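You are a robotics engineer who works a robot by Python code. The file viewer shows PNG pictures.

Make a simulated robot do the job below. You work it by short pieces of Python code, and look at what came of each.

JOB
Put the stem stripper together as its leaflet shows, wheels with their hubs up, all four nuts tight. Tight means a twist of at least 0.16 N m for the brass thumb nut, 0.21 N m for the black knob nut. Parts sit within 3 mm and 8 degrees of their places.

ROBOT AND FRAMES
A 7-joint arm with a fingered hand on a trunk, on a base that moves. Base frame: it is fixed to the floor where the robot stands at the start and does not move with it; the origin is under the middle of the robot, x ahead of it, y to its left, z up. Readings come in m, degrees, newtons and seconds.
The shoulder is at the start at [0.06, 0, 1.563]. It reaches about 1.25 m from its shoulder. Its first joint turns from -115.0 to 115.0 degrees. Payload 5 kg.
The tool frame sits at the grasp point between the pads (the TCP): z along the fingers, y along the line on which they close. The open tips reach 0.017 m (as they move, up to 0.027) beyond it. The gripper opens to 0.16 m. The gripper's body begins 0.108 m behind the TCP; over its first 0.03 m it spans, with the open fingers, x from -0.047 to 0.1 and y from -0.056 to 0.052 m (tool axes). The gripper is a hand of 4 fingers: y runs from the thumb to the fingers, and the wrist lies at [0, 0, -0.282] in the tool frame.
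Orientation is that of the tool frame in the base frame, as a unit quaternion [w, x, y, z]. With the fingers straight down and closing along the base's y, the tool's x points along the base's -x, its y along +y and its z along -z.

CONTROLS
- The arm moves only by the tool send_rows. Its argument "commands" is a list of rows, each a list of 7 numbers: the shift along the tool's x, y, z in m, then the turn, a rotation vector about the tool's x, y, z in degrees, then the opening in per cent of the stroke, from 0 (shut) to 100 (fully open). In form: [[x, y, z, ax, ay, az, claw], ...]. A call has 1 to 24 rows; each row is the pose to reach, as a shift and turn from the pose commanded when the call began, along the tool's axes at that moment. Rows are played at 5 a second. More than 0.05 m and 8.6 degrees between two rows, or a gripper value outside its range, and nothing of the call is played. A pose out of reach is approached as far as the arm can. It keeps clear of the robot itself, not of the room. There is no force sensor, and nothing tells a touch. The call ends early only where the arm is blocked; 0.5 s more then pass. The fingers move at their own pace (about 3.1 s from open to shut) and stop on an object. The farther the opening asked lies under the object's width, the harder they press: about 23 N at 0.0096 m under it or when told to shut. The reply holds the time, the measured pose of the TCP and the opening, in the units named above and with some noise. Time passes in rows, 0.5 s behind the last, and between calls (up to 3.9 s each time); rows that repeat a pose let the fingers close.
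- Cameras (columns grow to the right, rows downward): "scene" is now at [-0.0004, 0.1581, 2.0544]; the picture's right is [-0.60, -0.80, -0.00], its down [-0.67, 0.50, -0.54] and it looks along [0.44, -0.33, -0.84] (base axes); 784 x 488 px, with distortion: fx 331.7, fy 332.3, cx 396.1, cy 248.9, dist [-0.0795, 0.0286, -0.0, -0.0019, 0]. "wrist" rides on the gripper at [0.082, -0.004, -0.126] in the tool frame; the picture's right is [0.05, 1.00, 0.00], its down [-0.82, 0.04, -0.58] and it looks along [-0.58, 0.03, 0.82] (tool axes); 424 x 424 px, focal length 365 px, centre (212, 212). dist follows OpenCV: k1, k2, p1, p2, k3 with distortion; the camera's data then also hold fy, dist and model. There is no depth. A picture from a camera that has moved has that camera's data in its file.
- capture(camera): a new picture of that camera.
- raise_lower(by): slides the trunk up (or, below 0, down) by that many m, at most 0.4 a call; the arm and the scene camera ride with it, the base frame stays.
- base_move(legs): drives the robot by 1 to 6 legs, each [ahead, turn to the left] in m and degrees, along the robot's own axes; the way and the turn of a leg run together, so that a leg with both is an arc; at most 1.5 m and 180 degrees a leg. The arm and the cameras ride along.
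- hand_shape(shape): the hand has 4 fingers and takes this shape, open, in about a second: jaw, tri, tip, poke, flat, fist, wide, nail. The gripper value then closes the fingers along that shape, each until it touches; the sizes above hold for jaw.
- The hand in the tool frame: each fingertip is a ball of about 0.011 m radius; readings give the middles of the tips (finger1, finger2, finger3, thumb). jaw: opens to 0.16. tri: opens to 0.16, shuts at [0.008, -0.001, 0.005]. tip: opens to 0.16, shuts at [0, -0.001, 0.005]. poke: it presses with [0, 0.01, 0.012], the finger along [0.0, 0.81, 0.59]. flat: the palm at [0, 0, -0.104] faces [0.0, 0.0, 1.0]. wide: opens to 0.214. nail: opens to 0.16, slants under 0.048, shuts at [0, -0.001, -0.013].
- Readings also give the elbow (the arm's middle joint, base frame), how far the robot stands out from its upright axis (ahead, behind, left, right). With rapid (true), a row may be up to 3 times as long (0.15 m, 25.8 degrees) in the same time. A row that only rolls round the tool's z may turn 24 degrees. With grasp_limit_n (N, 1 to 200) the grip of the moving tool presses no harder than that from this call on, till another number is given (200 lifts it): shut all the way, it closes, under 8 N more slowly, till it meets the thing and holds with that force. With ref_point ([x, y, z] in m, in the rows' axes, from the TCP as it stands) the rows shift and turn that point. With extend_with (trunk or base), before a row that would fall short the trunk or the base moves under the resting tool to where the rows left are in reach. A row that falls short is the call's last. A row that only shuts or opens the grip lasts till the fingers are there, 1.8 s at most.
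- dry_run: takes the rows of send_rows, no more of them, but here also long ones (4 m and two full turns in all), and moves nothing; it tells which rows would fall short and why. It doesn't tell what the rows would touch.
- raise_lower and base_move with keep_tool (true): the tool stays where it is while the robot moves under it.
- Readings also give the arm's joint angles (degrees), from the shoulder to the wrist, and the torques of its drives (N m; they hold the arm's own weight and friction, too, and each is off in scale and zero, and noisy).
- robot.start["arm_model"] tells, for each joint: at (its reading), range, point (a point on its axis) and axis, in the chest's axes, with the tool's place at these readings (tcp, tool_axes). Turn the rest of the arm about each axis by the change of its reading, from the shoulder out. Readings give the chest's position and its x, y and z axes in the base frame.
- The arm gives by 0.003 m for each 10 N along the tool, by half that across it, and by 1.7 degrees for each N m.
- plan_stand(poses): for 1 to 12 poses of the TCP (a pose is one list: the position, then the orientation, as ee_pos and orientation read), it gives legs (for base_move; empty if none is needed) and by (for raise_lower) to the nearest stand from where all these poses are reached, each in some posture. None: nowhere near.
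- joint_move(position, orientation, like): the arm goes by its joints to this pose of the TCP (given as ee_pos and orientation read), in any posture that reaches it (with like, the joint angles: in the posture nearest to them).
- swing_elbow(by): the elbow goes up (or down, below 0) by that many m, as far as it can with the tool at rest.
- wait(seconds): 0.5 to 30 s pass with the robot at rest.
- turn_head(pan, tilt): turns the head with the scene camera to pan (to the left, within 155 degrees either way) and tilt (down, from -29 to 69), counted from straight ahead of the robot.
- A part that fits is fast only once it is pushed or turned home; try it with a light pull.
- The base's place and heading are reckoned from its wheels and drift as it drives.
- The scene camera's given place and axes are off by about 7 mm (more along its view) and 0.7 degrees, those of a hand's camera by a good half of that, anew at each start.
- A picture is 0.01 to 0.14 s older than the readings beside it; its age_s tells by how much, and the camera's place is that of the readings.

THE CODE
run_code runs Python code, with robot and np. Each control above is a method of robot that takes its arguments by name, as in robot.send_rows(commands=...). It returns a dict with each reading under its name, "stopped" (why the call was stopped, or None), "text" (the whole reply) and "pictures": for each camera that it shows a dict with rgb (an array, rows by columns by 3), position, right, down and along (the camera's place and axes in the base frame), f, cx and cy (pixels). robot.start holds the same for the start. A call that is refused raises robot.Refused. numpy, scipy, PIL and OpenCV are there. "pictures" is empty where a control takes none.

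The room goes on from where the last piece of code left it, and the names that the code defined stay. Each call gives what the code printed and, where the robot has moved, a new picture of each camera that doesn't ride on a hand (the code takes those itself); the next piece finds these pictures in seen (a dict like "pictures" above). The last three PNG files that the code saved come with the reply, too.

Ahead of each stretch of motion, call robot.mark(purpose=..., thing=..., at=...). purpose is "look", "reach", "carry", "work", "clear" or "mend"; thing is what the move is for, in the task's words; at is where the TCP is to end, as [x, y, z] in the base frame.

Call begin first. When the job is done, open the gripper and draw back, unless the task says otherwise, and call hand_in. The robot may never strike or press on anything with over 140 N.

Request:
begin()

```text
The code runs in /workdir/runs/start0.
time: 0.0
ee_pos: [0.2076, -0.6971, 1.1589]
orientation: [0.0, 0.0, 1.0, 0.0]
grip_width: 0.1598
shape: jaw
fingertips: [[0.0302, 0.0897, 0.0069], [-0.0001, 0.09, 0.0071], [-0.0301, 0.0901, 0.0068], [-0.0004, -0.0921, 0.0037]]
joint angles: [96.4, 59.0, 26.3, 93.3, -38.9, 37.2, -139.4]
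joint torques: [-1.5, -43.1, 7.0, -8.09, 0.02, -0.1, -0.25]
elbow: [0.0284, -0.4449, 1.7866]
trunk travel left (down, up): [-0.918, 0.072]
robot x, y, heading: [0.0023, 0.002, 0.2]
stands out: [0.31, 0.31, 0.35, 0.805]
chest position: [0.0005, -0.0002, 1.563]
chest axes: [[1.0, 0.0, 0.0], [0.0, 1.0, 0.0003], [0.0, -0.0003, 1.0]]
head pan, tilt: [-36.8, 57.0]
at 0 s; pictures: scene
```

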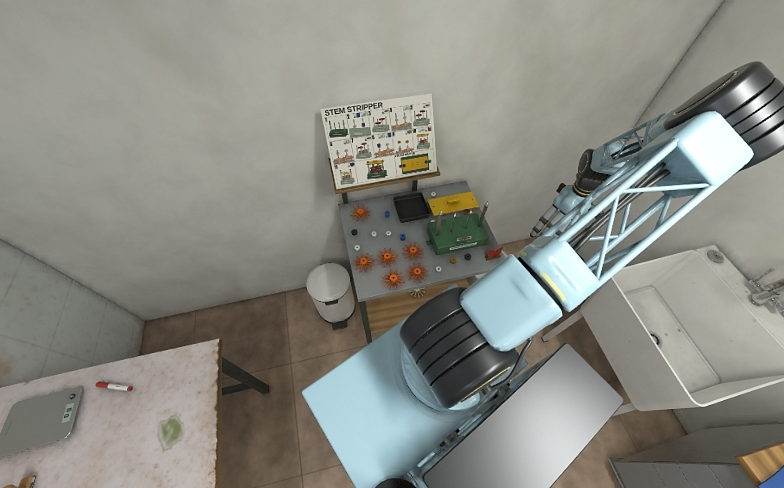

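```python
import numpy as np, cv2
from PIL import Image
s=robot.start
print({k:(v if k not in('pictures','text') else None) for k,v in s.items()})
p=s['pictures']['scene']
print({k:v for k,v in p.items() if k!='rgb'})
im=Image.fromarray(p['rgb'])
im.crop((310,80,520,310)).resize((1260,1380),Image.LANCZOS).save('a.png')
w=robot.capture(camera='wrist')
print(w['text'])
Image.fromarray(w['pictures']['wrist']['rgb']).resize((848,848),Image.LANCZOS).save('w.png')
```

```text
{'stopped': None, 'text': None, 'time': 0.0, 'ee_pos': [0.2076, -0.6971, 1.1589], 'orientation': [0.0, 0.0, 1.0, 0.0], 'grip_width': 0.1598, 'shape': 'jaw', 'fingertips': [[0.0302, 0.0897, 0.0069], [-0.0001, 0.09, 0.0071], [-0.0301, 0.0901, 0.0068], [-0.0004, -0.0921, 0.0037]], 'joint angles': [96.4, 59.0, 26.3, 93.3, -38.9, 37.2, -139.4], 'joint torques': [-1.5, -43.1, 7.0, -8.09, 0.02, -0.1, -0.25], 'elbow': [0.0284, -0.4449, 1.7866], 'trunk travel left (down, up)': [-0.918, 0.072], 'robot x, y, heading': [0.0023, 0.002, 0.2], 'stands out': [0.31, 0.31, 0.35, 0.805], 'chest position': [0.0005, -0.0002, 1.563], 'chest axes': [[1.0, 0.0, 0.0], [0.0, 1.0, 0.0003], [0.0, -0.0003, 1.0]], 'head pan, tilt': [-36.8, 57.0], 'pictures': None, 'arm_model': {'at': [96.42, 59.0, 26.3, 93.27, -38.93, 37.2, -139.4], 'range': [[-112.0, 112.0], [-18.0, 155.0], [-147.0, 147.0], [2.0, 147.0], [-164.0, 164.0], [-115.0, 115.0], [-172.0, 172.0]], 'point': [[0.06, 0.0004, -0.0999], [0.06, 0.0004, 0.0001], [0.0456, -0.1271, 0.0772], [0.0289, -0.4467, 0.2241], [0.0838, -0.5524, 0.127], [0.207, -0.6963, -0.1226], [0.207, -0.6963, -0.1926]], 'axis': [[0.0, -0.0003, -1.0], [0.9937, -0.1119, 0.0], [-0.0959, -0.8516, 0.5153], [0.9164, 0.1266, 0.3797], [0.3934, -0.4591, -0.7965], [0.7591, 0.651, -0.0003], [-0.0002, -0.0002, -1.0]],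 'slides': [False, False, False, False, False, False, False], 'tcp': [0.207, -0.6963, -0.4043], 'tool_axes': [[-1.0, -0.0003, 0.0002], [-0.0003, 1.0, -0.0002], [-0.0002, -0.0002, -1.0]]}}
{'position': array([-4.0000e-04,  1.5810e-01,  2.0544e+00]), 'right': array([-5.984e-01, -8.012e-01, -2.000e-04]), 'down': array([-0.672 ,  0.5021, -0.5444]), 'along': array([ 0.4363, -0.3257, -0.8388]), 'f': 331.7, 'cx': 396.1, 'cy': 248.9, 'fy': 332.3, 'dist': array([-0.0795,  0.0286, -0.    , -0.0019,  0.    ]), 'model': 'radial', 'age_s': 0.047}
taken
at 0 s; pictures: a.png, w.png
```

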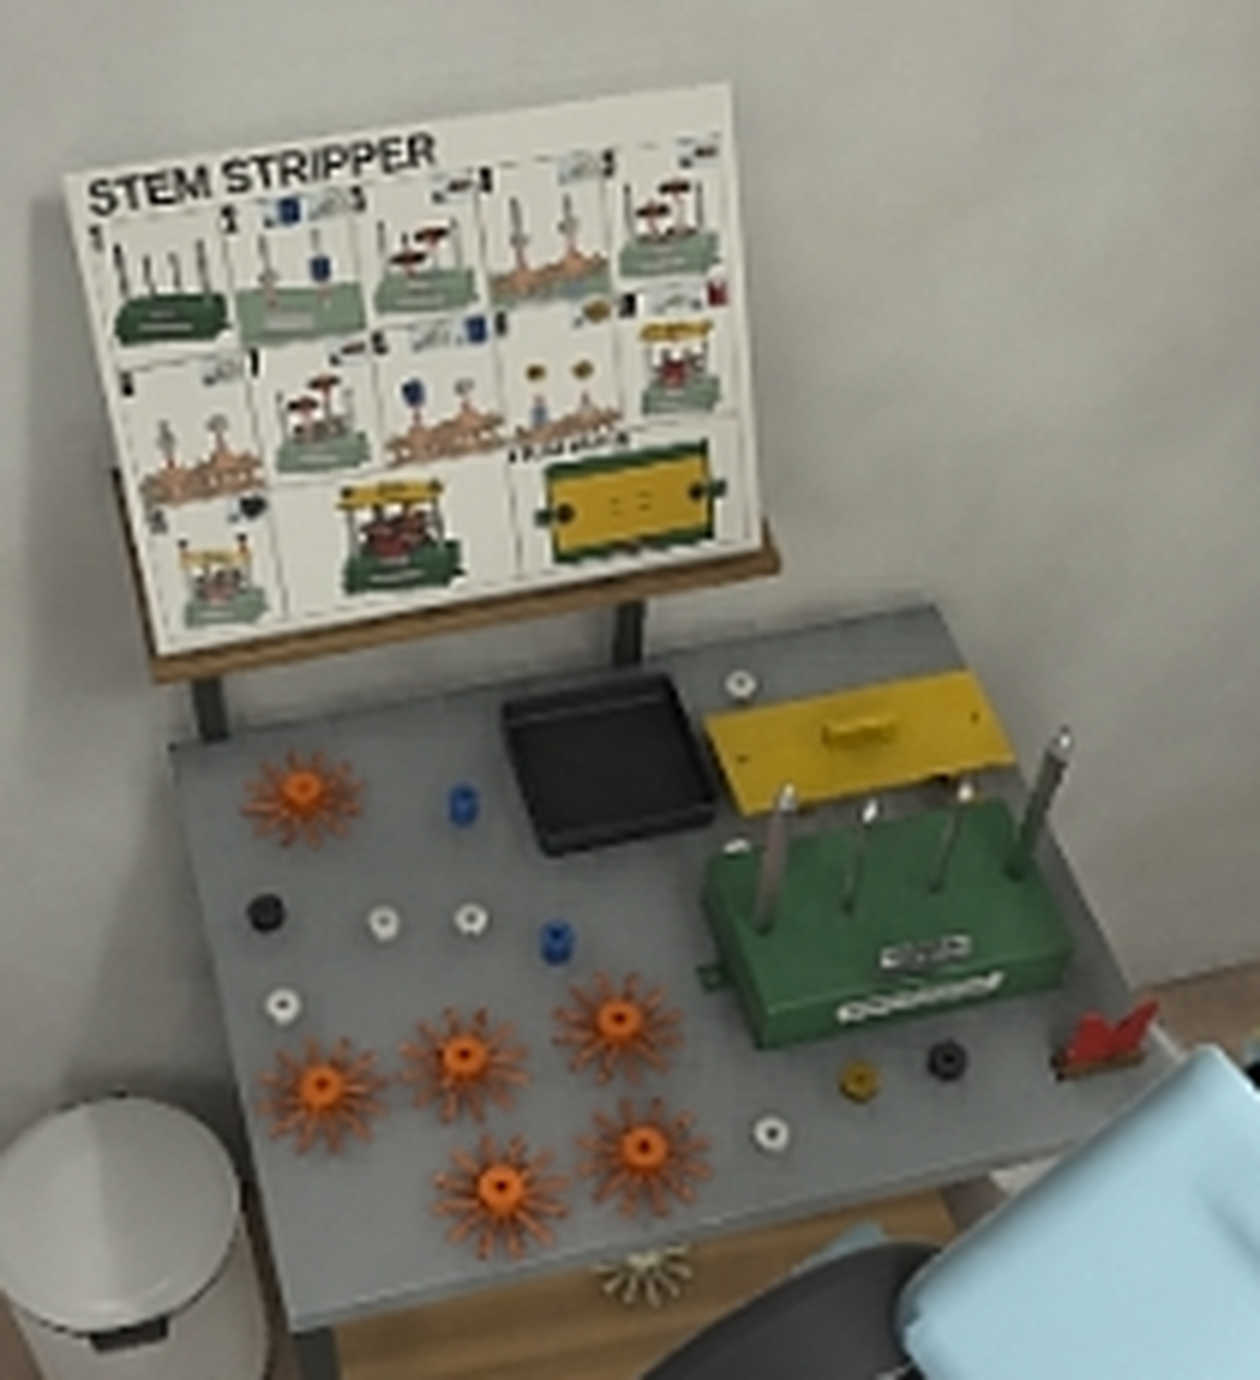

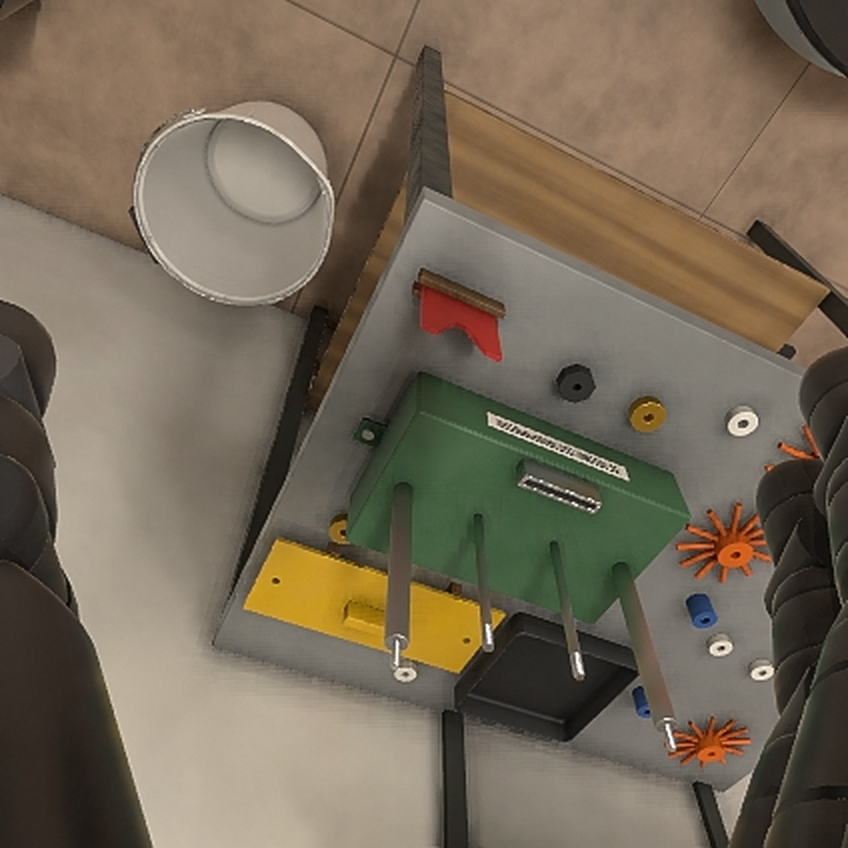

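```python
from scipy.spatial.transform import Rotation as Rot
def cap(c='wrist'):
    return robot.capture(camera=c)['pictures'][c]
def capavg(c='wrist',n=6):
    ps=[cap(c) for _ in range(n)]
    p=dict(ps[-1]); p['rgb']=np.mean([q['rgb'].astype(np.float32) for q in ps],0).round().astype(np.uint8)
    for k in ('position','right','down','along'): p[k]=np.mean([q[k] for q in ps],0)
    return p
def Kd(p):
    K=np.array([[p['f'],0,p['cx']],[0,p.get('fy',p['f']),p['cy']],[0,0,1.]])
    return K,np.array(p.get('dist',np.zeros(5)),float)
def Rc(p): return np.array([p['right'],p['down'],p['along']]).T
def ray(p,uv):
    K,d=Kd(p)
    x=cv2.undistortPoints(np.array([[uv]],float),K,d)[0,0]
    v=Rc(p)@np.array([x[0],x[1],1.]); return np.array(p['position']),v/np.linalg.norm(v)
def onz(p,uv,z):
    o,v=ray(p,uv); return o+v*(z-o[2])/v[2]
def proj(p,X):
    K,d=Kd(p); X=np.atleast_2d(np.array(X,float))
    Y=(X-p['position'])@Rc(p)
    return cv2.projectPoints(Y,np.zeros(3),np.zeros(3),K,d)[0][:,0]
def tri(obs):
    A=np.zeros((3,3));b=np.zeros(3);rs=[]
    for p,uv in obs:
        o,v=ray(p,uv);M=np.eye(3)-np.outer(v,v);A+=M;b+=M@o;rs.append((o,M))
    X=np.linalg.solve(A,b); return X,[float(np.linalg.norm(M@(X-o))) for o,M in rs]
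def show(p,name,box=None,sc=2,grid=0):
    im=Image.fromarray(p['rgb'] if isinstance(p,dict) else p)
    if box is None: box=(0,0,im.width,im.height)
    im=im.crop(box); im=im.resize((int(im.width*sc),int(im.height*sc)),Image.BICUBIC)
    if grid:
        from PIL import ImageDraw
        d=ImageDraw.Draw(im)
        for x in range(-(-box[0]//grid)*grid,box[2],grid):
            X=(x-box[0]+.5)*sc; d.line([(X,0),(X,8)],fill=(255,255,0)); d.text((X+2,8),str(x),fill=(255,255,0))
        for y in range(-(-box[1]//grid)*grid,box[3],grid):
            Y=(y-box[1]+.5)*sc; d.line([(0,Y),(8,Y)],fill=(255,255,0)); d.text((10,Y-4),str(y),fill=(255,255,0))
    im.save(name)
np.set_printoptions(precision=4,suppress=True,linewidth=150)
S0=capavg('scene',10); W0=capavg('wrist',10)
print({k:v for k,v in W0.items() if k!='rgb'})
def sc(x,y): return (310+x/6-.5,80+y/6-.5)
def wc(x,y): return (x/2-.5,y/2-.5)
pts={'knob':(sc(947,1058),wc(576,383)),'brass':(sc(858,1078),wc(648,415)),'white':(sc(771,1133),wc(742,422)),'wheel':(sc(619,1018),wc(735,553)),'wheelfar':(sc(302,788),wc(711,754)),'white2':(sc(740,684),wc(405,674)),
'postL':(sc(789,790),wc(672,748)),'postR':(sc(1063,733),wc(396,667)),'shL':(sc(871,803),wc(580,677)),'shR':(sc(966,785),wc(489,649)),'corner':(sc(935,605),wc(214,645)),'cornerL':(sc(170,745),wc(722,790))}
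for k,(a,b) in pts.items(): print(k,*tri([(S0,a),(W0,b)]))
show(S0,'a.png',(315,85,445,200),10)
```

```text
{'position': array([ 0.1258, -0.7022,  1.2833]), 'right': array([-0.0517,  0.9987, -0.0001]), 'down': array([0.8153, 0.0423, 0.5775]), 'along': array([ 0.5767,  0.0298, -0.8164]), 'f': 364.7, 'cx': 212.0, 'cy': 212.0, 'age_s': 0.035}
knob [ 0.4321 -0.5665  0.7888] [0.0037251987328236467, 0.0037251987328234875]
brass [ 0.46   -0.5015  0.788 ] [0.003370205029664452, 0.003370205029664197]
white [ 0.4645 -0.4202  0.7852] [0.0031331978172068026, 0.003133197817206776]
wheel [ 0.6049 -0.3878  0.7963] [0.003017793703320631, 0.003017793703320809]
wheelfar [ 0.9337 -0.3186  0.7991] [0.0018322294862259528, 0.0018322294862260482]
white2 [ 0.8185 -0.689   0.7833] [0.000832445696083033, 0.0008324456960831105]
postL [ 0.5849 -0.5085  1.0026] [0.000992758536116748, 0.0009927585361167435]
postR [ 0.5099 -0.6999  0.9999] [0.0007657645988458632, 0.0007657645988458423]
shL [ 0.5613 -0.5701  0.9659] [0.00037732412768453597, 0.00037732412768449813]
shR [ 0.5339 -0.6369  0.9652] [0.000986311463657628, 0.000986311463657834]
corner [ 0.7945 -0.8993  0.7715] [0.0009170254709705176, 0.0009170254709703424]
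cornerL [ 1.055  -0.263   0.7773] [0.0026487596106899306, 0.0026487596106900073]
at 0 s; pictures: a.png
```

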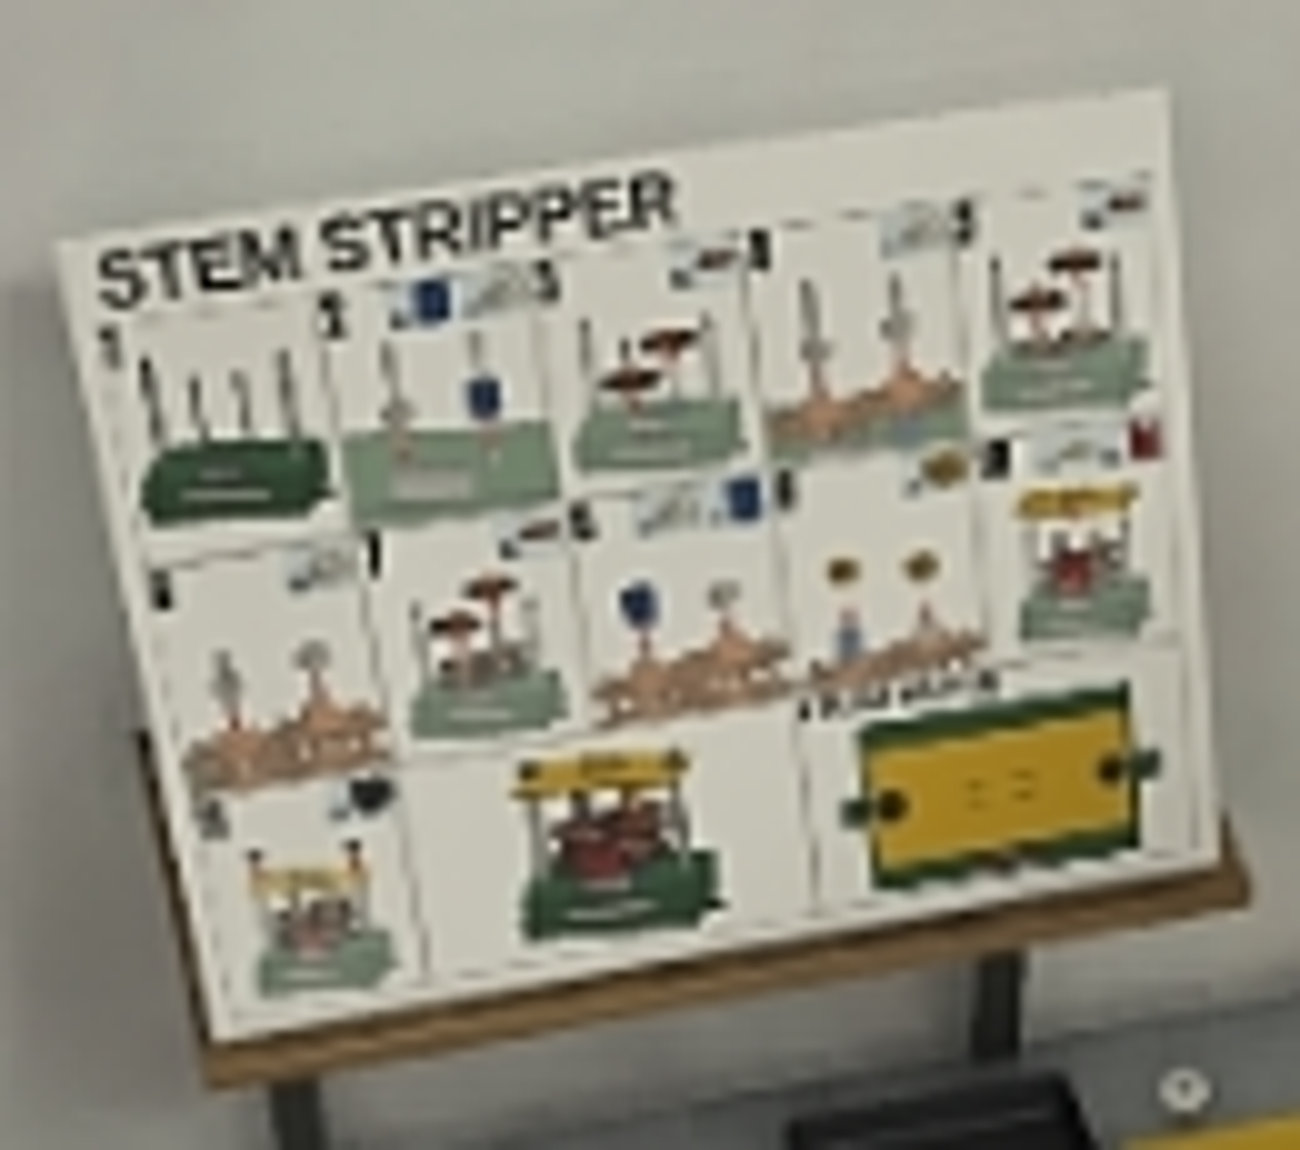

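```python
from PIL import ImageDraw
def ortho(p,z,xr,yr,res=0.001,name=None,grid=0.1):
    # picture: up = +x, left = +y
    xs=np.arange(xr[1],xr[0],-res); ys=np.arange(yr[1],yr[0],-res)
    X,Y=np.meshgrid(xs,ys,indexing='ij'); P=np.stack([X,Y,np.full_like(X,z)],-1).reshape(-1,3)
    uv=proj(p,P).astype(np.float32).reshape(len(xs),len(ys),2)
    im=cv2.remap(p['rgb'],uv[...,0],uv[...,1],cv2.INTER_CUBIC)
    if name:
        I=Image.fromarray(im); d=ImageDraw.Draw(I)
        if grid:
            for x in np.arange(np.ceil(xr[0]/grid)*grid,xr[1],grid):
                r=(xr[1]-x)/res; d.line([(0,r),(I.width,r)],fill=(255,255,0)); d.text((2,r),'%.2f'%x,fill=(255,255,0))
            for y in np.arange(np.ceil(yr[0]/grid)*grid,yr[1],grid):
                c=(yr[1]-y)/res; d.line([(c,0),(c,I.height)],fill=(255,255,0)); d.text((c+2,2),'%.2f'%y,fill=(255,255,0))
        I.save(name)
    return im
ortho(S0,0.775,(0.2,1.15),(-1.0,0.1),0.001,'a.png')
ortho(S0,0.0,(-0.6,1.4),(-1.3,0.9),0.002,'b.png',0.2)
print(onz(S0,sc(293,1325),0.775), onz(W0,wc(428,190),0.775))
for q in [(322,109),(431.5,94),(437,171),(336,189)]: print(ray(S0,q))
```

```text
[ 0.5543 -0.0586  0.775 ] [ 0.2849 -0.6919  0.775 ]
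(array([-0.0004,  0.1581,  2.0544]), array([ 0.7735, -0.3231, -0.5452]))
(array([-0.0004,  0.1581,  2.0544]), array([ 0.6202, -0.5856, -0.5219]))
(array([-0.0004,  0.1581,  2.0544]), array([ 0.5029, -0.5253, -0.6864]))
(array([-0.0004,  0.1581,  2.0544]), array([ 0.6459, -0.2624, -0.7169]))
at 0 s; pictures: a.png, b.png
```

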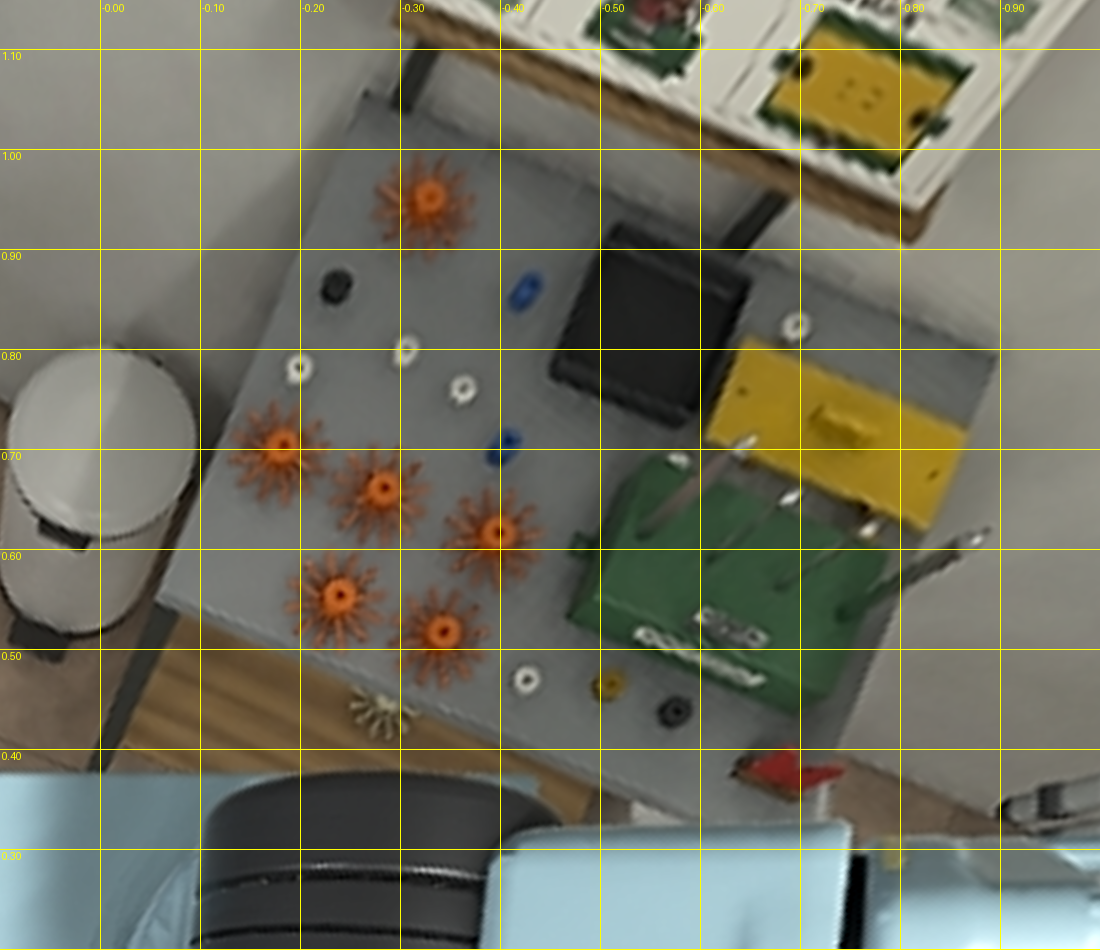

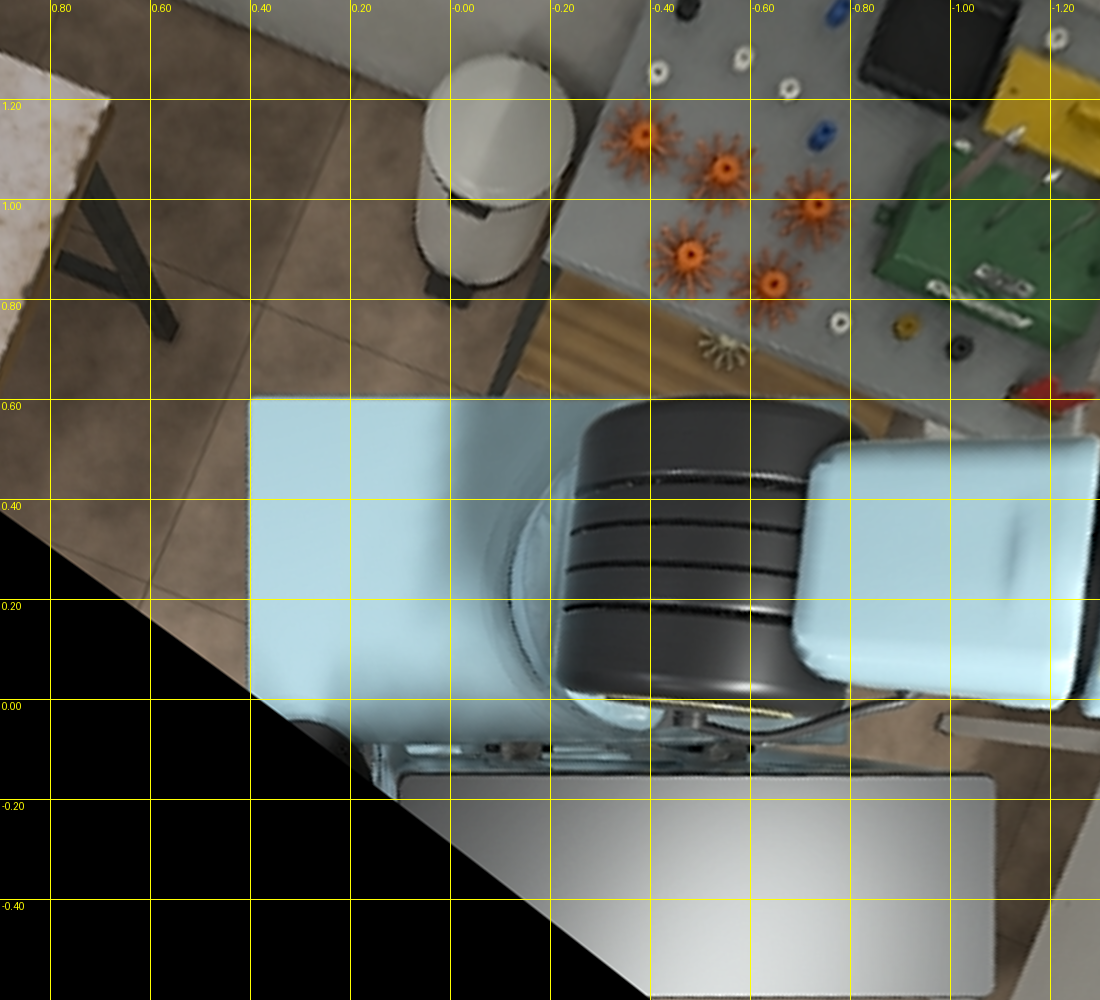

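```python
for z in (0.15,0.25,0.35):
    print(z,[np.round(np.hypot(*onz(W0,wc(*q),z)[:2]),3) for q in [(757,3),(780,35),(810,60),(845,76)]],onz(W0,wc(780,35),z))
TH=np.radians(-23.0); N=np.array([np.cos(TH),np.sin(TH),0]); L=np.array([-np.sin(TH),np.cos(TH),0])
def Rdown(yaw,tilt=0,roll=0):
    # yaw: heading (deg, base) toward which the wrist camera looks; tilt: fingers swing that way
    R0=np.array([[-1,0,0],[0,1,0],[0,0,-1.]])
    return Rot.from_euler('z',yaw,degrees=True).as_matrix()@Rot.from_euler('x',roll,degrees=True).as_matrix()@Rot.from_euler('y',-tilt,degrees=True).as_matrix()@R0
def quat(R):
    q=Rot.from_matrix(R).as_quat(); return [float(q[3]),float(q[0]),float(q[1]),float(q[2])]
def fromq(q): return Rot.from_quat([q[1],q[2],q[3],q[0]]).as_matrix()
print(Rdown(0,20))
poses=[list(P)+quat(Rdown(-23)) for P in ([0.8185,-0.689,0.78],[0.934,-0.319,0.78],[0.62,-0.78,0.78],[0.46,-0.42,0.78],[0.51,-0.7,1.05],[0.37,-0.66,0.8])]
print(robot.plan_stand(poses=poses)['text'])
# sink corners
for z in (0.8,0.9):
    print([onz(S0,q,z) for q in [(603,275),(715,246),(632,408)]])
show(S0,'a.png',(500,180,784,488),4)
```

```text
0.15 [np.float64(0.323), np.float64(0.318), np.float64(0.311), np.float64(0.304)] [ 0.2422 -0.2054  0.15  ]
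0.25 [np.float64(0.351), np.float64(0.34), np.float64(0.327), np.float64(0.312)] [ 0.232  -0.2492  0.25  ]
0.35 [np.float64(0.381), np.float64(0.367), np.float64(0.35), np.float64(0.33)] [ 0.2217 -0.2931  0.35  ]
[[-0.9397  0.      0.342 ]
 [ 0.      1.      0.    ]
 [-0.342   0.     -0.9397]]
legs: [[0.0, -45.0], [0.2121, 0.0], [0.0, 45.0]]
by: -0.4
[array([-0.0058, -0.9803,  0.8   ]), array([-0.253 , -1.5682,  0.8   ]), array([-0.3951, -0.6007,  0.8   ])]
[array([-0.0054, -0.8895,  0.9   ]), array([-0.2329, -1.4305,  0.9   ]), array([-0.3636, -0.5402,  0.9   ])]
at 0 s; pictures: scene, a.png
```

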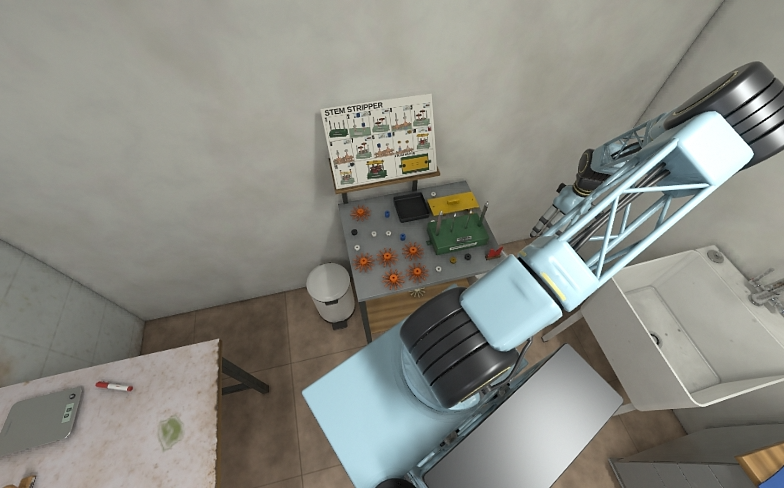

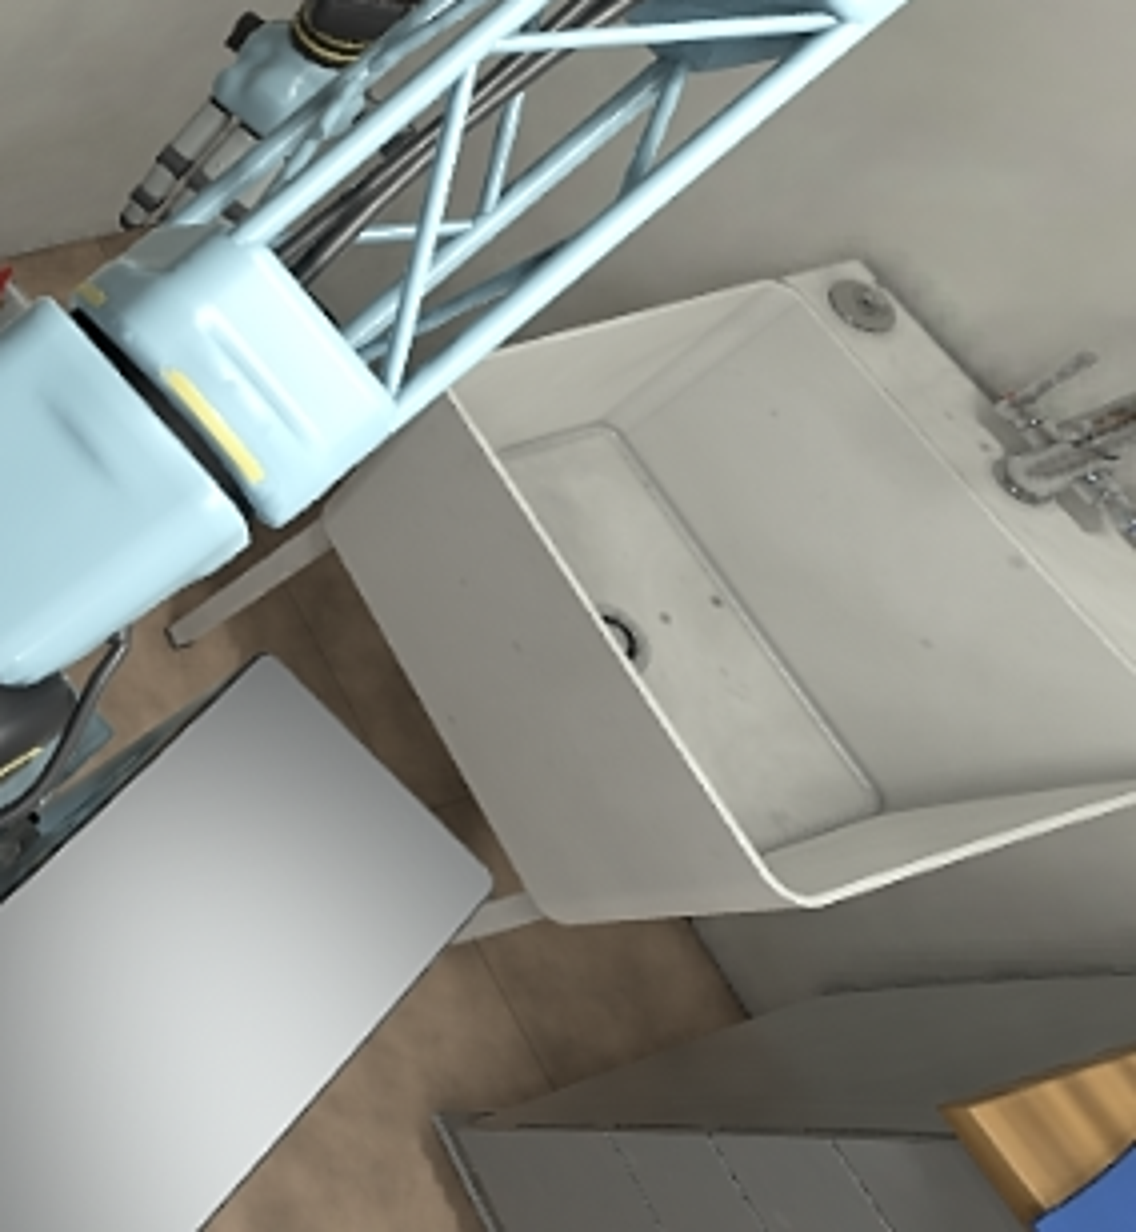

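```python
robot.mark(purpose='reach',thing='stem stripper parts on the table',at=[0.2076,-0.6971,1.1589])
r=robot.base_move(legs=[[0,-45],[0.18,0]],keep_tool=True); print(r['text'])
r=robot.raise_lower(by=-0.24,keep_tool=True); print(r['text'])
c=robot.capture(camera='wrist'); print(c.keys())
```

```text
time: 10.8
ee_pos: [0.219, -0.6975, 1.1589]
orientation: [-0.001, -0.008, 1.0, 0.001]
grip_width: 0.1598
shape: jaw
fingertips: [[0.0302, 0.0897, 0.0069], [-0.0001, 0.09, 0.0071], [-0.0301, 0.0901, 0.0068], [-0.0004, -0.0921, 0.0037]]
joint angles: [62.1, 49.0, 24.0, 121.8, -57.8, 21.4, -124.4]
joint torques: [-1.23, -33.35, 5.75, -5.41, 0.03, 0.12, 0.02]
elbow: [0.085, -0.5611, 1.8608]
trunk travel left (down, up): [-0.918, 0.072]
robot x, y, heading: [0.1333, -0.1277, -43.5]
stands out: [0.541, 0.31, 0.35, 0.445]
chest position: [0.1316, -0.1288, 1.5625]
chest axes: [[0.7235, -0.6904, -0.0003], [0.6904, 0.7235, 0.0001], [0.0001, -0.0003, 1.0]]
head pan, tilt: [-36.8, 57.0]
time: 14.9
ee_pos: [0.2188, -0.6971, 1.1593]
orientation: [-0.001, -0.008, 1.0, 0.001]
grip_width: 0.1598
shape: jaw
fingertips: [[0.0299, 0.0899, 0.0063], [-0.0001, 0.0898, 0.0061], [-0.03, 0.0902, 0.006], [-0.0004, -0.0921, 0.0037]]
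joint angles: [83.1, 28.6, 50.4, 122.0, -32.5, 43.6, -146.3]
joint torques: [0.61, -24.2, 4.94, -10.33, 0.03, -0.01, -0.23]
elbow: [0.0437, -0.3999, 1.7483]
trunk travel left (down, up): [-0.678, 0.312]
robot x, y, heading: [0.1333, -0.1276, -43.5]
stands out: [0.541, 0.31, 0.35, 0.437]
chest position: [0.1306, -0.1286, 1.3241]
chest axes: [[0.7235, -0.6904, 0.0], [0.6904, 0.7235, 0.0001], [0.0, -0.0001, 1.0]]
head pan, tilt: [-36.8, 57.0]
dict_keys(['stopped', 'text', 'taken', 'pictures'])
at 15 s; pictures: scene
```

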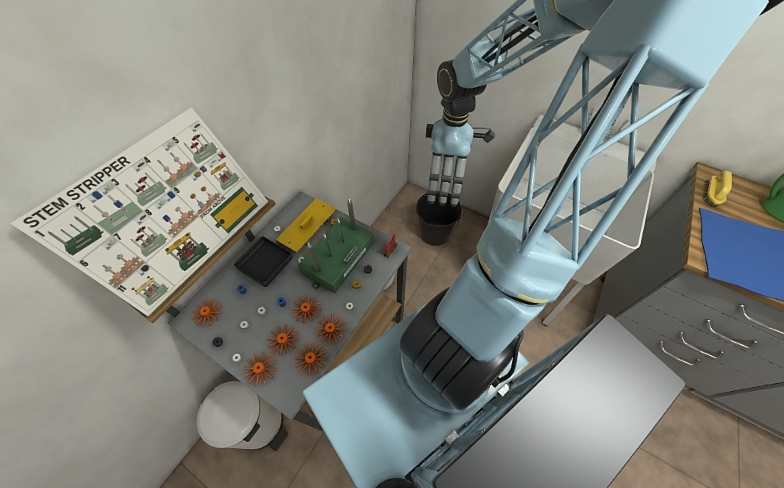

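```python
S1=capavg('scene',12); W1=capavg('wrist',12)
K,d=Kd(S1)
cs=np.array([[11,224],[190.5,107],[268,203],[146,317]],float)
un=cv2.undistortPoints(cs[None],K,d)[0]
Wd,Hd=1400,990
H=cv2.getPerspectiveTransform(np.float32([[0,0],[Wd,0],[Wd,Hd],[0,Hd]]),np.float32(un))
g=np.stack(np.meshgrid(np.arange(Wd),np.arange(Hd)),-1).reshape(-1,1,2).astype(np.float64)
n=cv2.perspectiveTransform(g,H.astype(np.float64))[:,0]
uv=cv2.projectPoints(np.c_[n,np.ones(len(n))],np.zeros(3),np.zeros(3),K,d)[0].reshape(Hd,Wd,2).astype(np.float32)
Image.fromarray(cv2.remap(S1['rgb'],uv[...,0],uv[...,1],cv2.INTER_CUBIC)).save('a.png')
show(S1,'b.png',(160,180,420,420),5,20)
show(W1,'w.png',None,3,20)
```

```text
Traceback (most recent call last):
  File "code6", line 7, in <module>
    H=cv2.getPerspectiveTransform(np.float32([[0,0],[Wd,0],[Wd,Hd],[0,Hd]]),np.float32(un))
cv2.error: OpenCV(4.12.0) /io/opencv/modules/imgproc/src/imgwarp.cpp:3565: error: (-215:Assertion failed) src.checkVector(2, CV_32F) == 4 && dst.checkVector(2, CV_32F) == 4 in function 'getPerspectiveTransform'
at 15 s; pictures: none, as the robot has not moved
```

```python
def rectify(p,cs,name,Wd=1400,Hd=990):
    K,d=Kd(p)
    un=cv2.undistortPoints(np.array(cs,float).reshape(-1,1,2),K,d).reshape(4,2)
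    H=cv2.getPerspectiveTransform(np.float32([[0,0],[Wd,0],[Wd,Hd],[0,Hd]]),np.float32(un))
    g=np.stack(np.meshgrid(np.arange(Wd),np.arange(Hd)),-1).reshape(-1,1,2).astype(np.float64)
    n=cv2.perspectiveTransform(g,H.astype(np.float64))[:,0]
    uv=cv2.projectPoints(np.c_[n,np.ones(len(n))],np.zeros(3),np.zeros(3),K,d)[0].reshape(Hd,Wd,2).astype(np.float32)
    Image.fromarray(cv2.remap(p['rgb'],uv[...,0],uv[...,1],cv2.INTER_CUBIC)).save(name)
rectify(S1,cs,'a.png')
show(S1,'b.png',(160,180,420,420),5,20)
show(W1,'w.png',None,3,20)
```

```text
at 15 s; pictures: a.png, b.png, w.png
```

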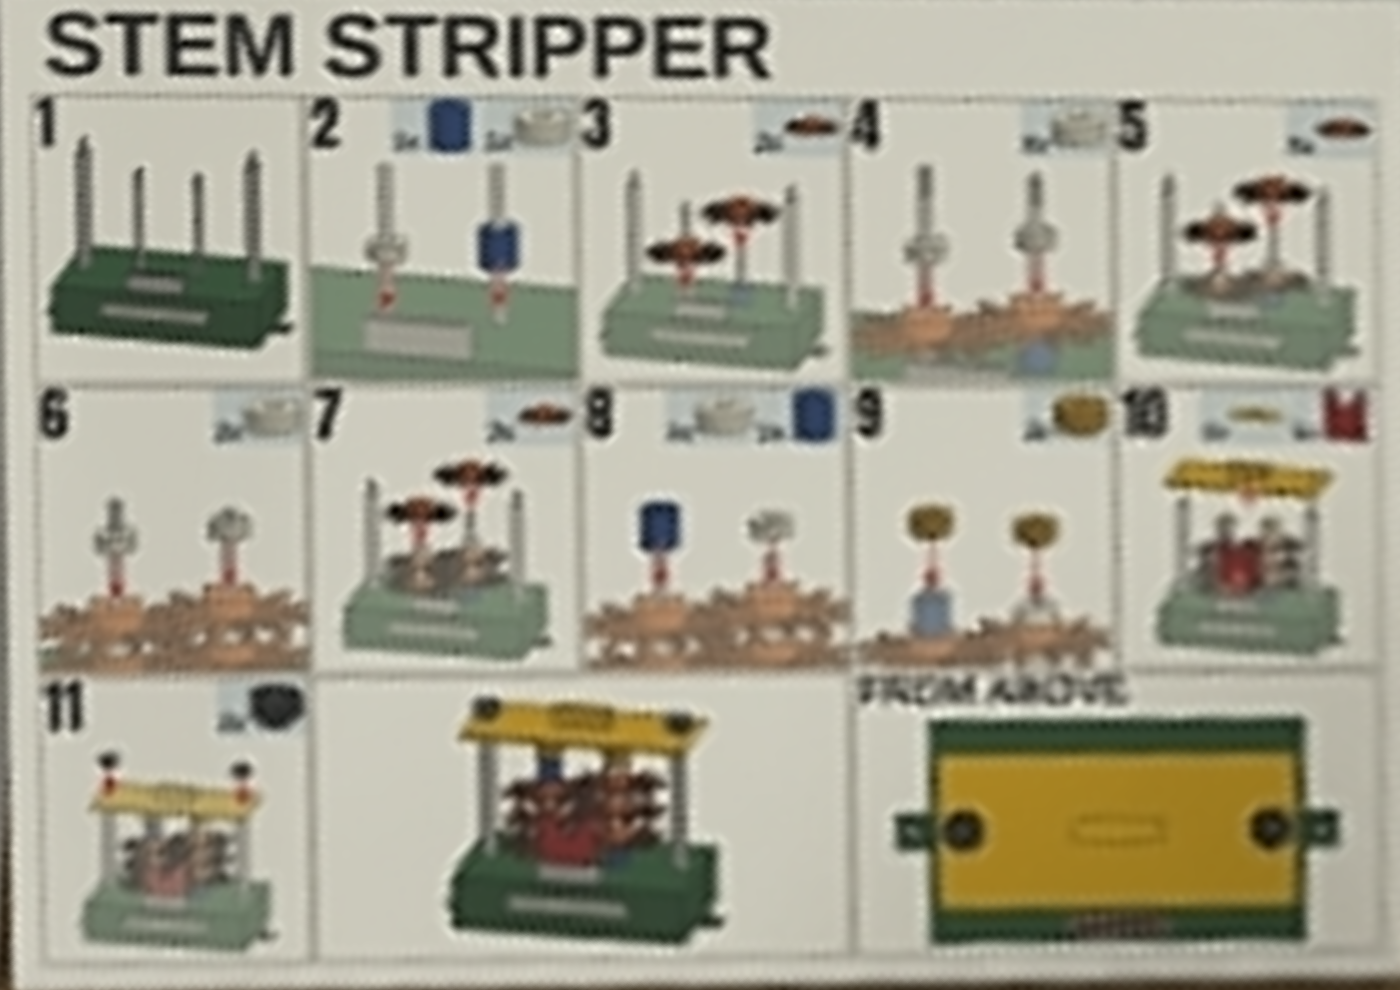

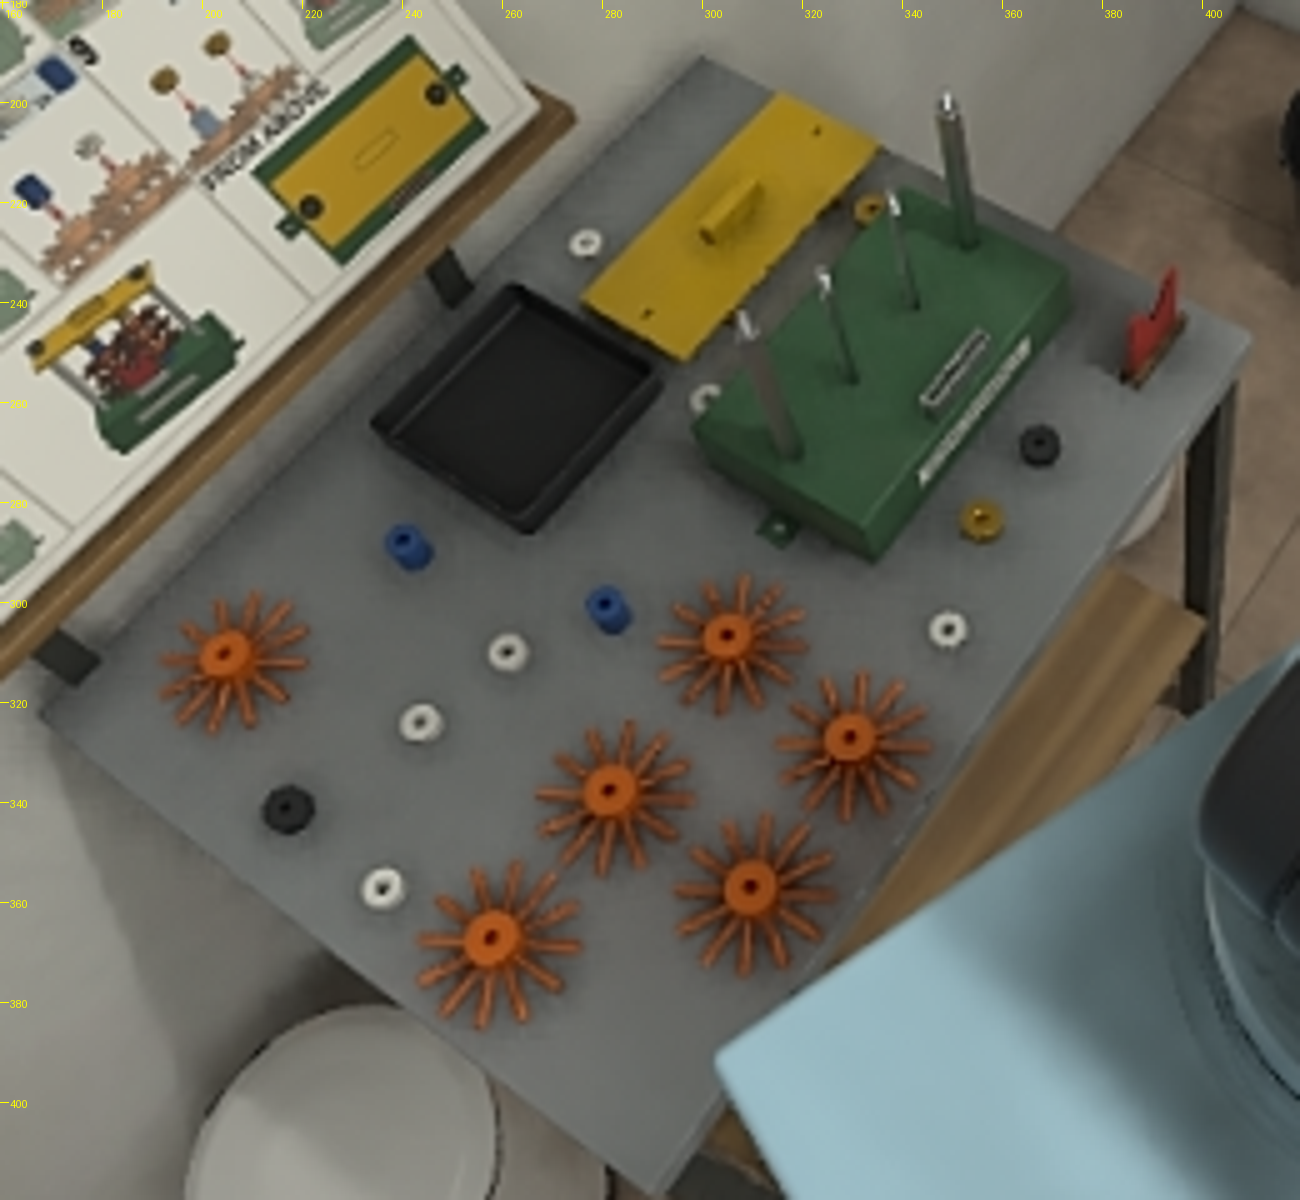

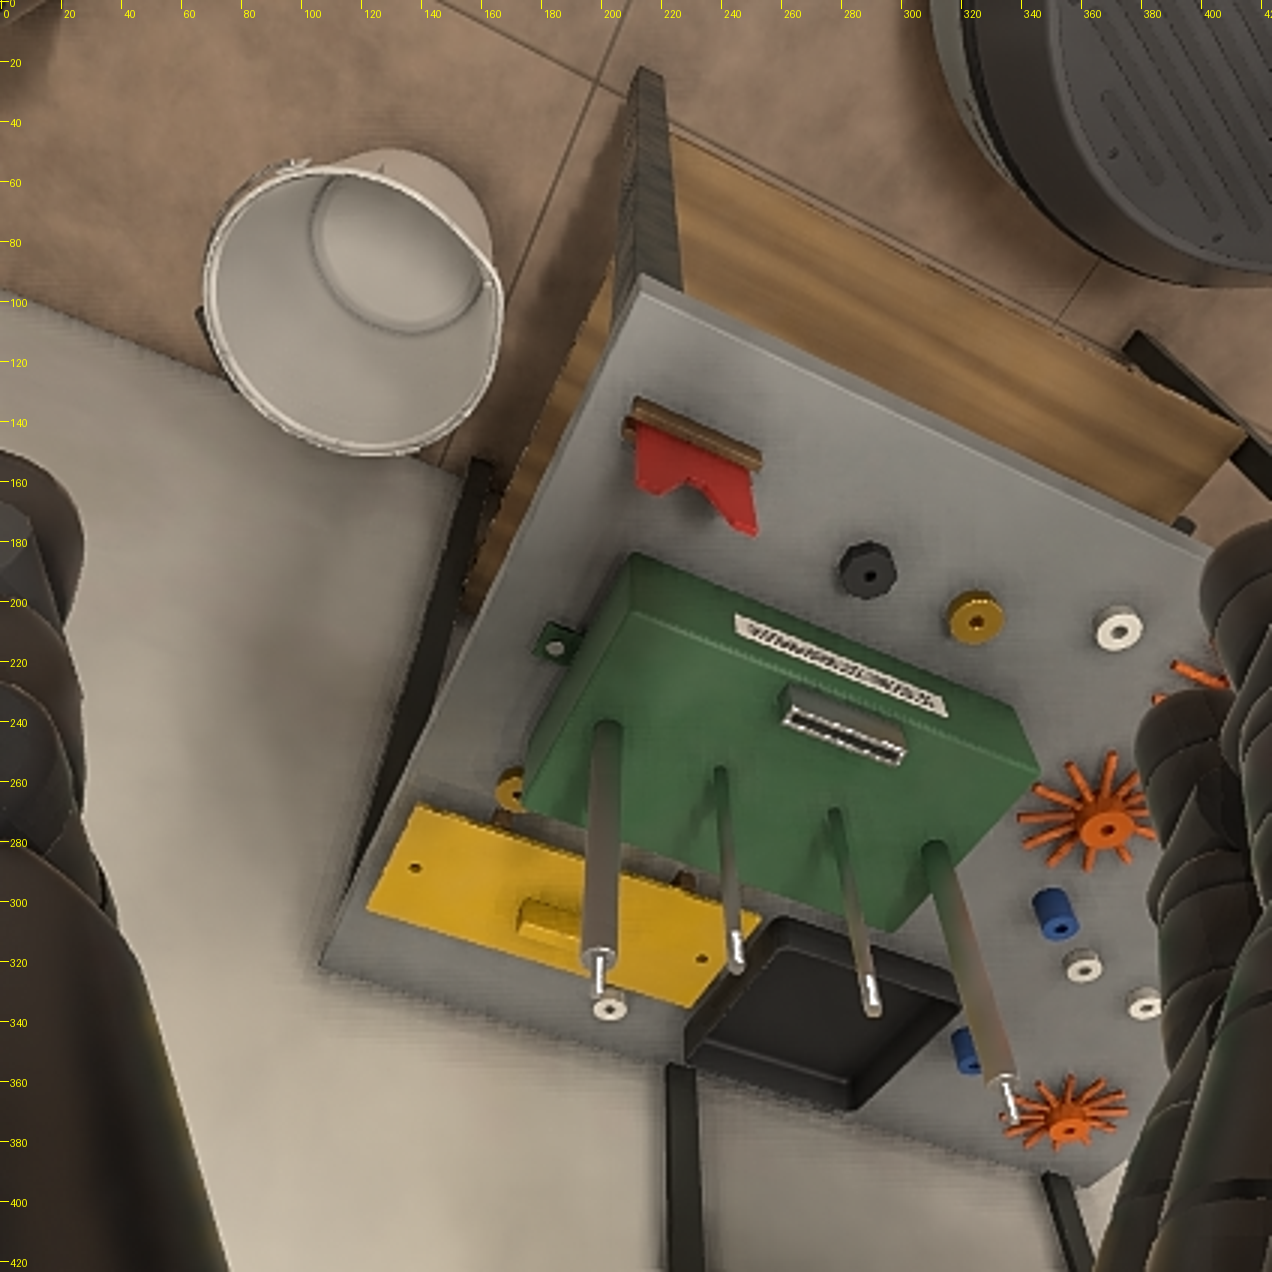

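```python
def sc(x,y): return (160+x/5-.5,180+y/5-.5)
def wc(x,y): return (x/3-.5,y/3-.5)
pts={'knob1':(sc(1040,442),wc(870,576)),'brass1':(sc(982,518),wc(976,622)),'white1':(sc(948,629),wc(1119,632)),'wheel':(sc(728,635),wc(1108,830)),'wheelfar':(sc(224,654),wc(1069,1131)),'white2':(sc(585,242),wc(610,1009)),
'blue1':(sc(605,604),wc(1061,929)),'white3':(sc(507,652),wc(1084,971)),'white4':(sc(420,722),wc(1146,1007)),'brass2':(sc(873,208),wc(517,794)),
'postL':(sc(743,312),wc(1015,1124)),'postR':(sc(947,96),wc(599,995)),'shL':(sc(822,270),wc(873,1014)),'shR':(sc(892,192),wc(737,971)),
'shLfoot':(sc(853,381),wc(835,812)),'shRfoot':(sc(916,307),wc(720,770)),'corner':(sc(703,57),wc(319,966)),'cornerFR':(sc(1250,336),wc(641,291)),
'covL':(sc(647,314),wc(702,959)),'covR':(sc(817,131),wc(415,868)),'baseFL':(sc(868,530),wc(1040,772)),'baseFR':(sc(1068,270),wc(634,612)),'baseBL':(sc(694,424),wc(890,931))}
E={}
for k,(a,b) in pts.items():
    X,e=tri([(S1,a),(W1,b)]); E[k]=X; print(k,X,round(e[0],4),'n,l',round(X@N,3),round(X@L,3))
show(W1,'w.png',(230,170,400,350),7,10)
```

```text
knob1 [ 0.4324 -0.5635  0.8042] 0.0033 n,l 0.618 -0.35
brass1 [ 0.4595 -0.5004  0.8008] 0.0034 n,l 0.618 -0.281
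white1 [ 0.4638 -0.419   0.796 ] 0.0033 n,l 0.591 -0.204
wheel [ 0.6023 -0.385   0.8069] 0.004 n,l 0.705 -0.119
wheelfar [ 0.9291 -0.3115  0.8071] 0.0047 n,l 0.977 0.076
white2 [ 0.8171 -0.6794  0.7947] 0.0055 n,l 1.018 -0.306
blue1 [ 0.6885 -0.39    0.8113] 0.0039 n,l 0.786 -0.09
white3 [ 0.748  -0.3513  0.7963] 0.0039 n,l 0.826 -0.031
white4 [ 0.7856 -0.2947  0.7963] 0.0046 n,l 0.838 0.036
brass2 [ 0.605  -0.7464  0.7983] 0.0044 n,l 0.849 -0.451
postL [ 0.584  -0.5059  1.0124] 0.0027 n,l 0.735 -0.237
postR [ 0.5091 -0.6934  1.0081] 0.0012 n,l 0.74 -0.439
shL [ 0.5608 -0.5674  0.9752] 0.0027 n,l 0.738 -0.303
shR [ 0.5333 -0.6334  0.9762] 0.0029 n,l 0.738 -0.375
shLfoot [ 0.5618 -0.5659  0.845 ] 0.0039 n,l 0.738 -0.301
shRfoot [ 0.5346 -0.6329  0.8452] 0.0036 n,l 0.739 -0.374
corner [ 0.7963 -0.8884  0.783 ] 0.0047 n,l 1.08 -0.507
cornerFR [ 0.3011 -0.691   0.7816] 0.0036 n,l 0.547 -0.518
covL [ 0.743  -0.6196  0.8042] 0.0038 n,l 0.926 -0.28
covR [ 0.6688 -0.8104  0.8028] 0.0044 n,l 0.932 -0.485
baseFL [ 0.5234 -0.4595  0.8437] 0.0015 n,l 0.661 -0.219
baseFR [ 0.4362 -0.6851  0.8428] 0.0025 n,l 0.669 -0.46
baseBL [ 0.6601 -0.5149  0.8436] 0.004 n,l 0.809 -0.216
at 15 s; pictures: w.png
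```

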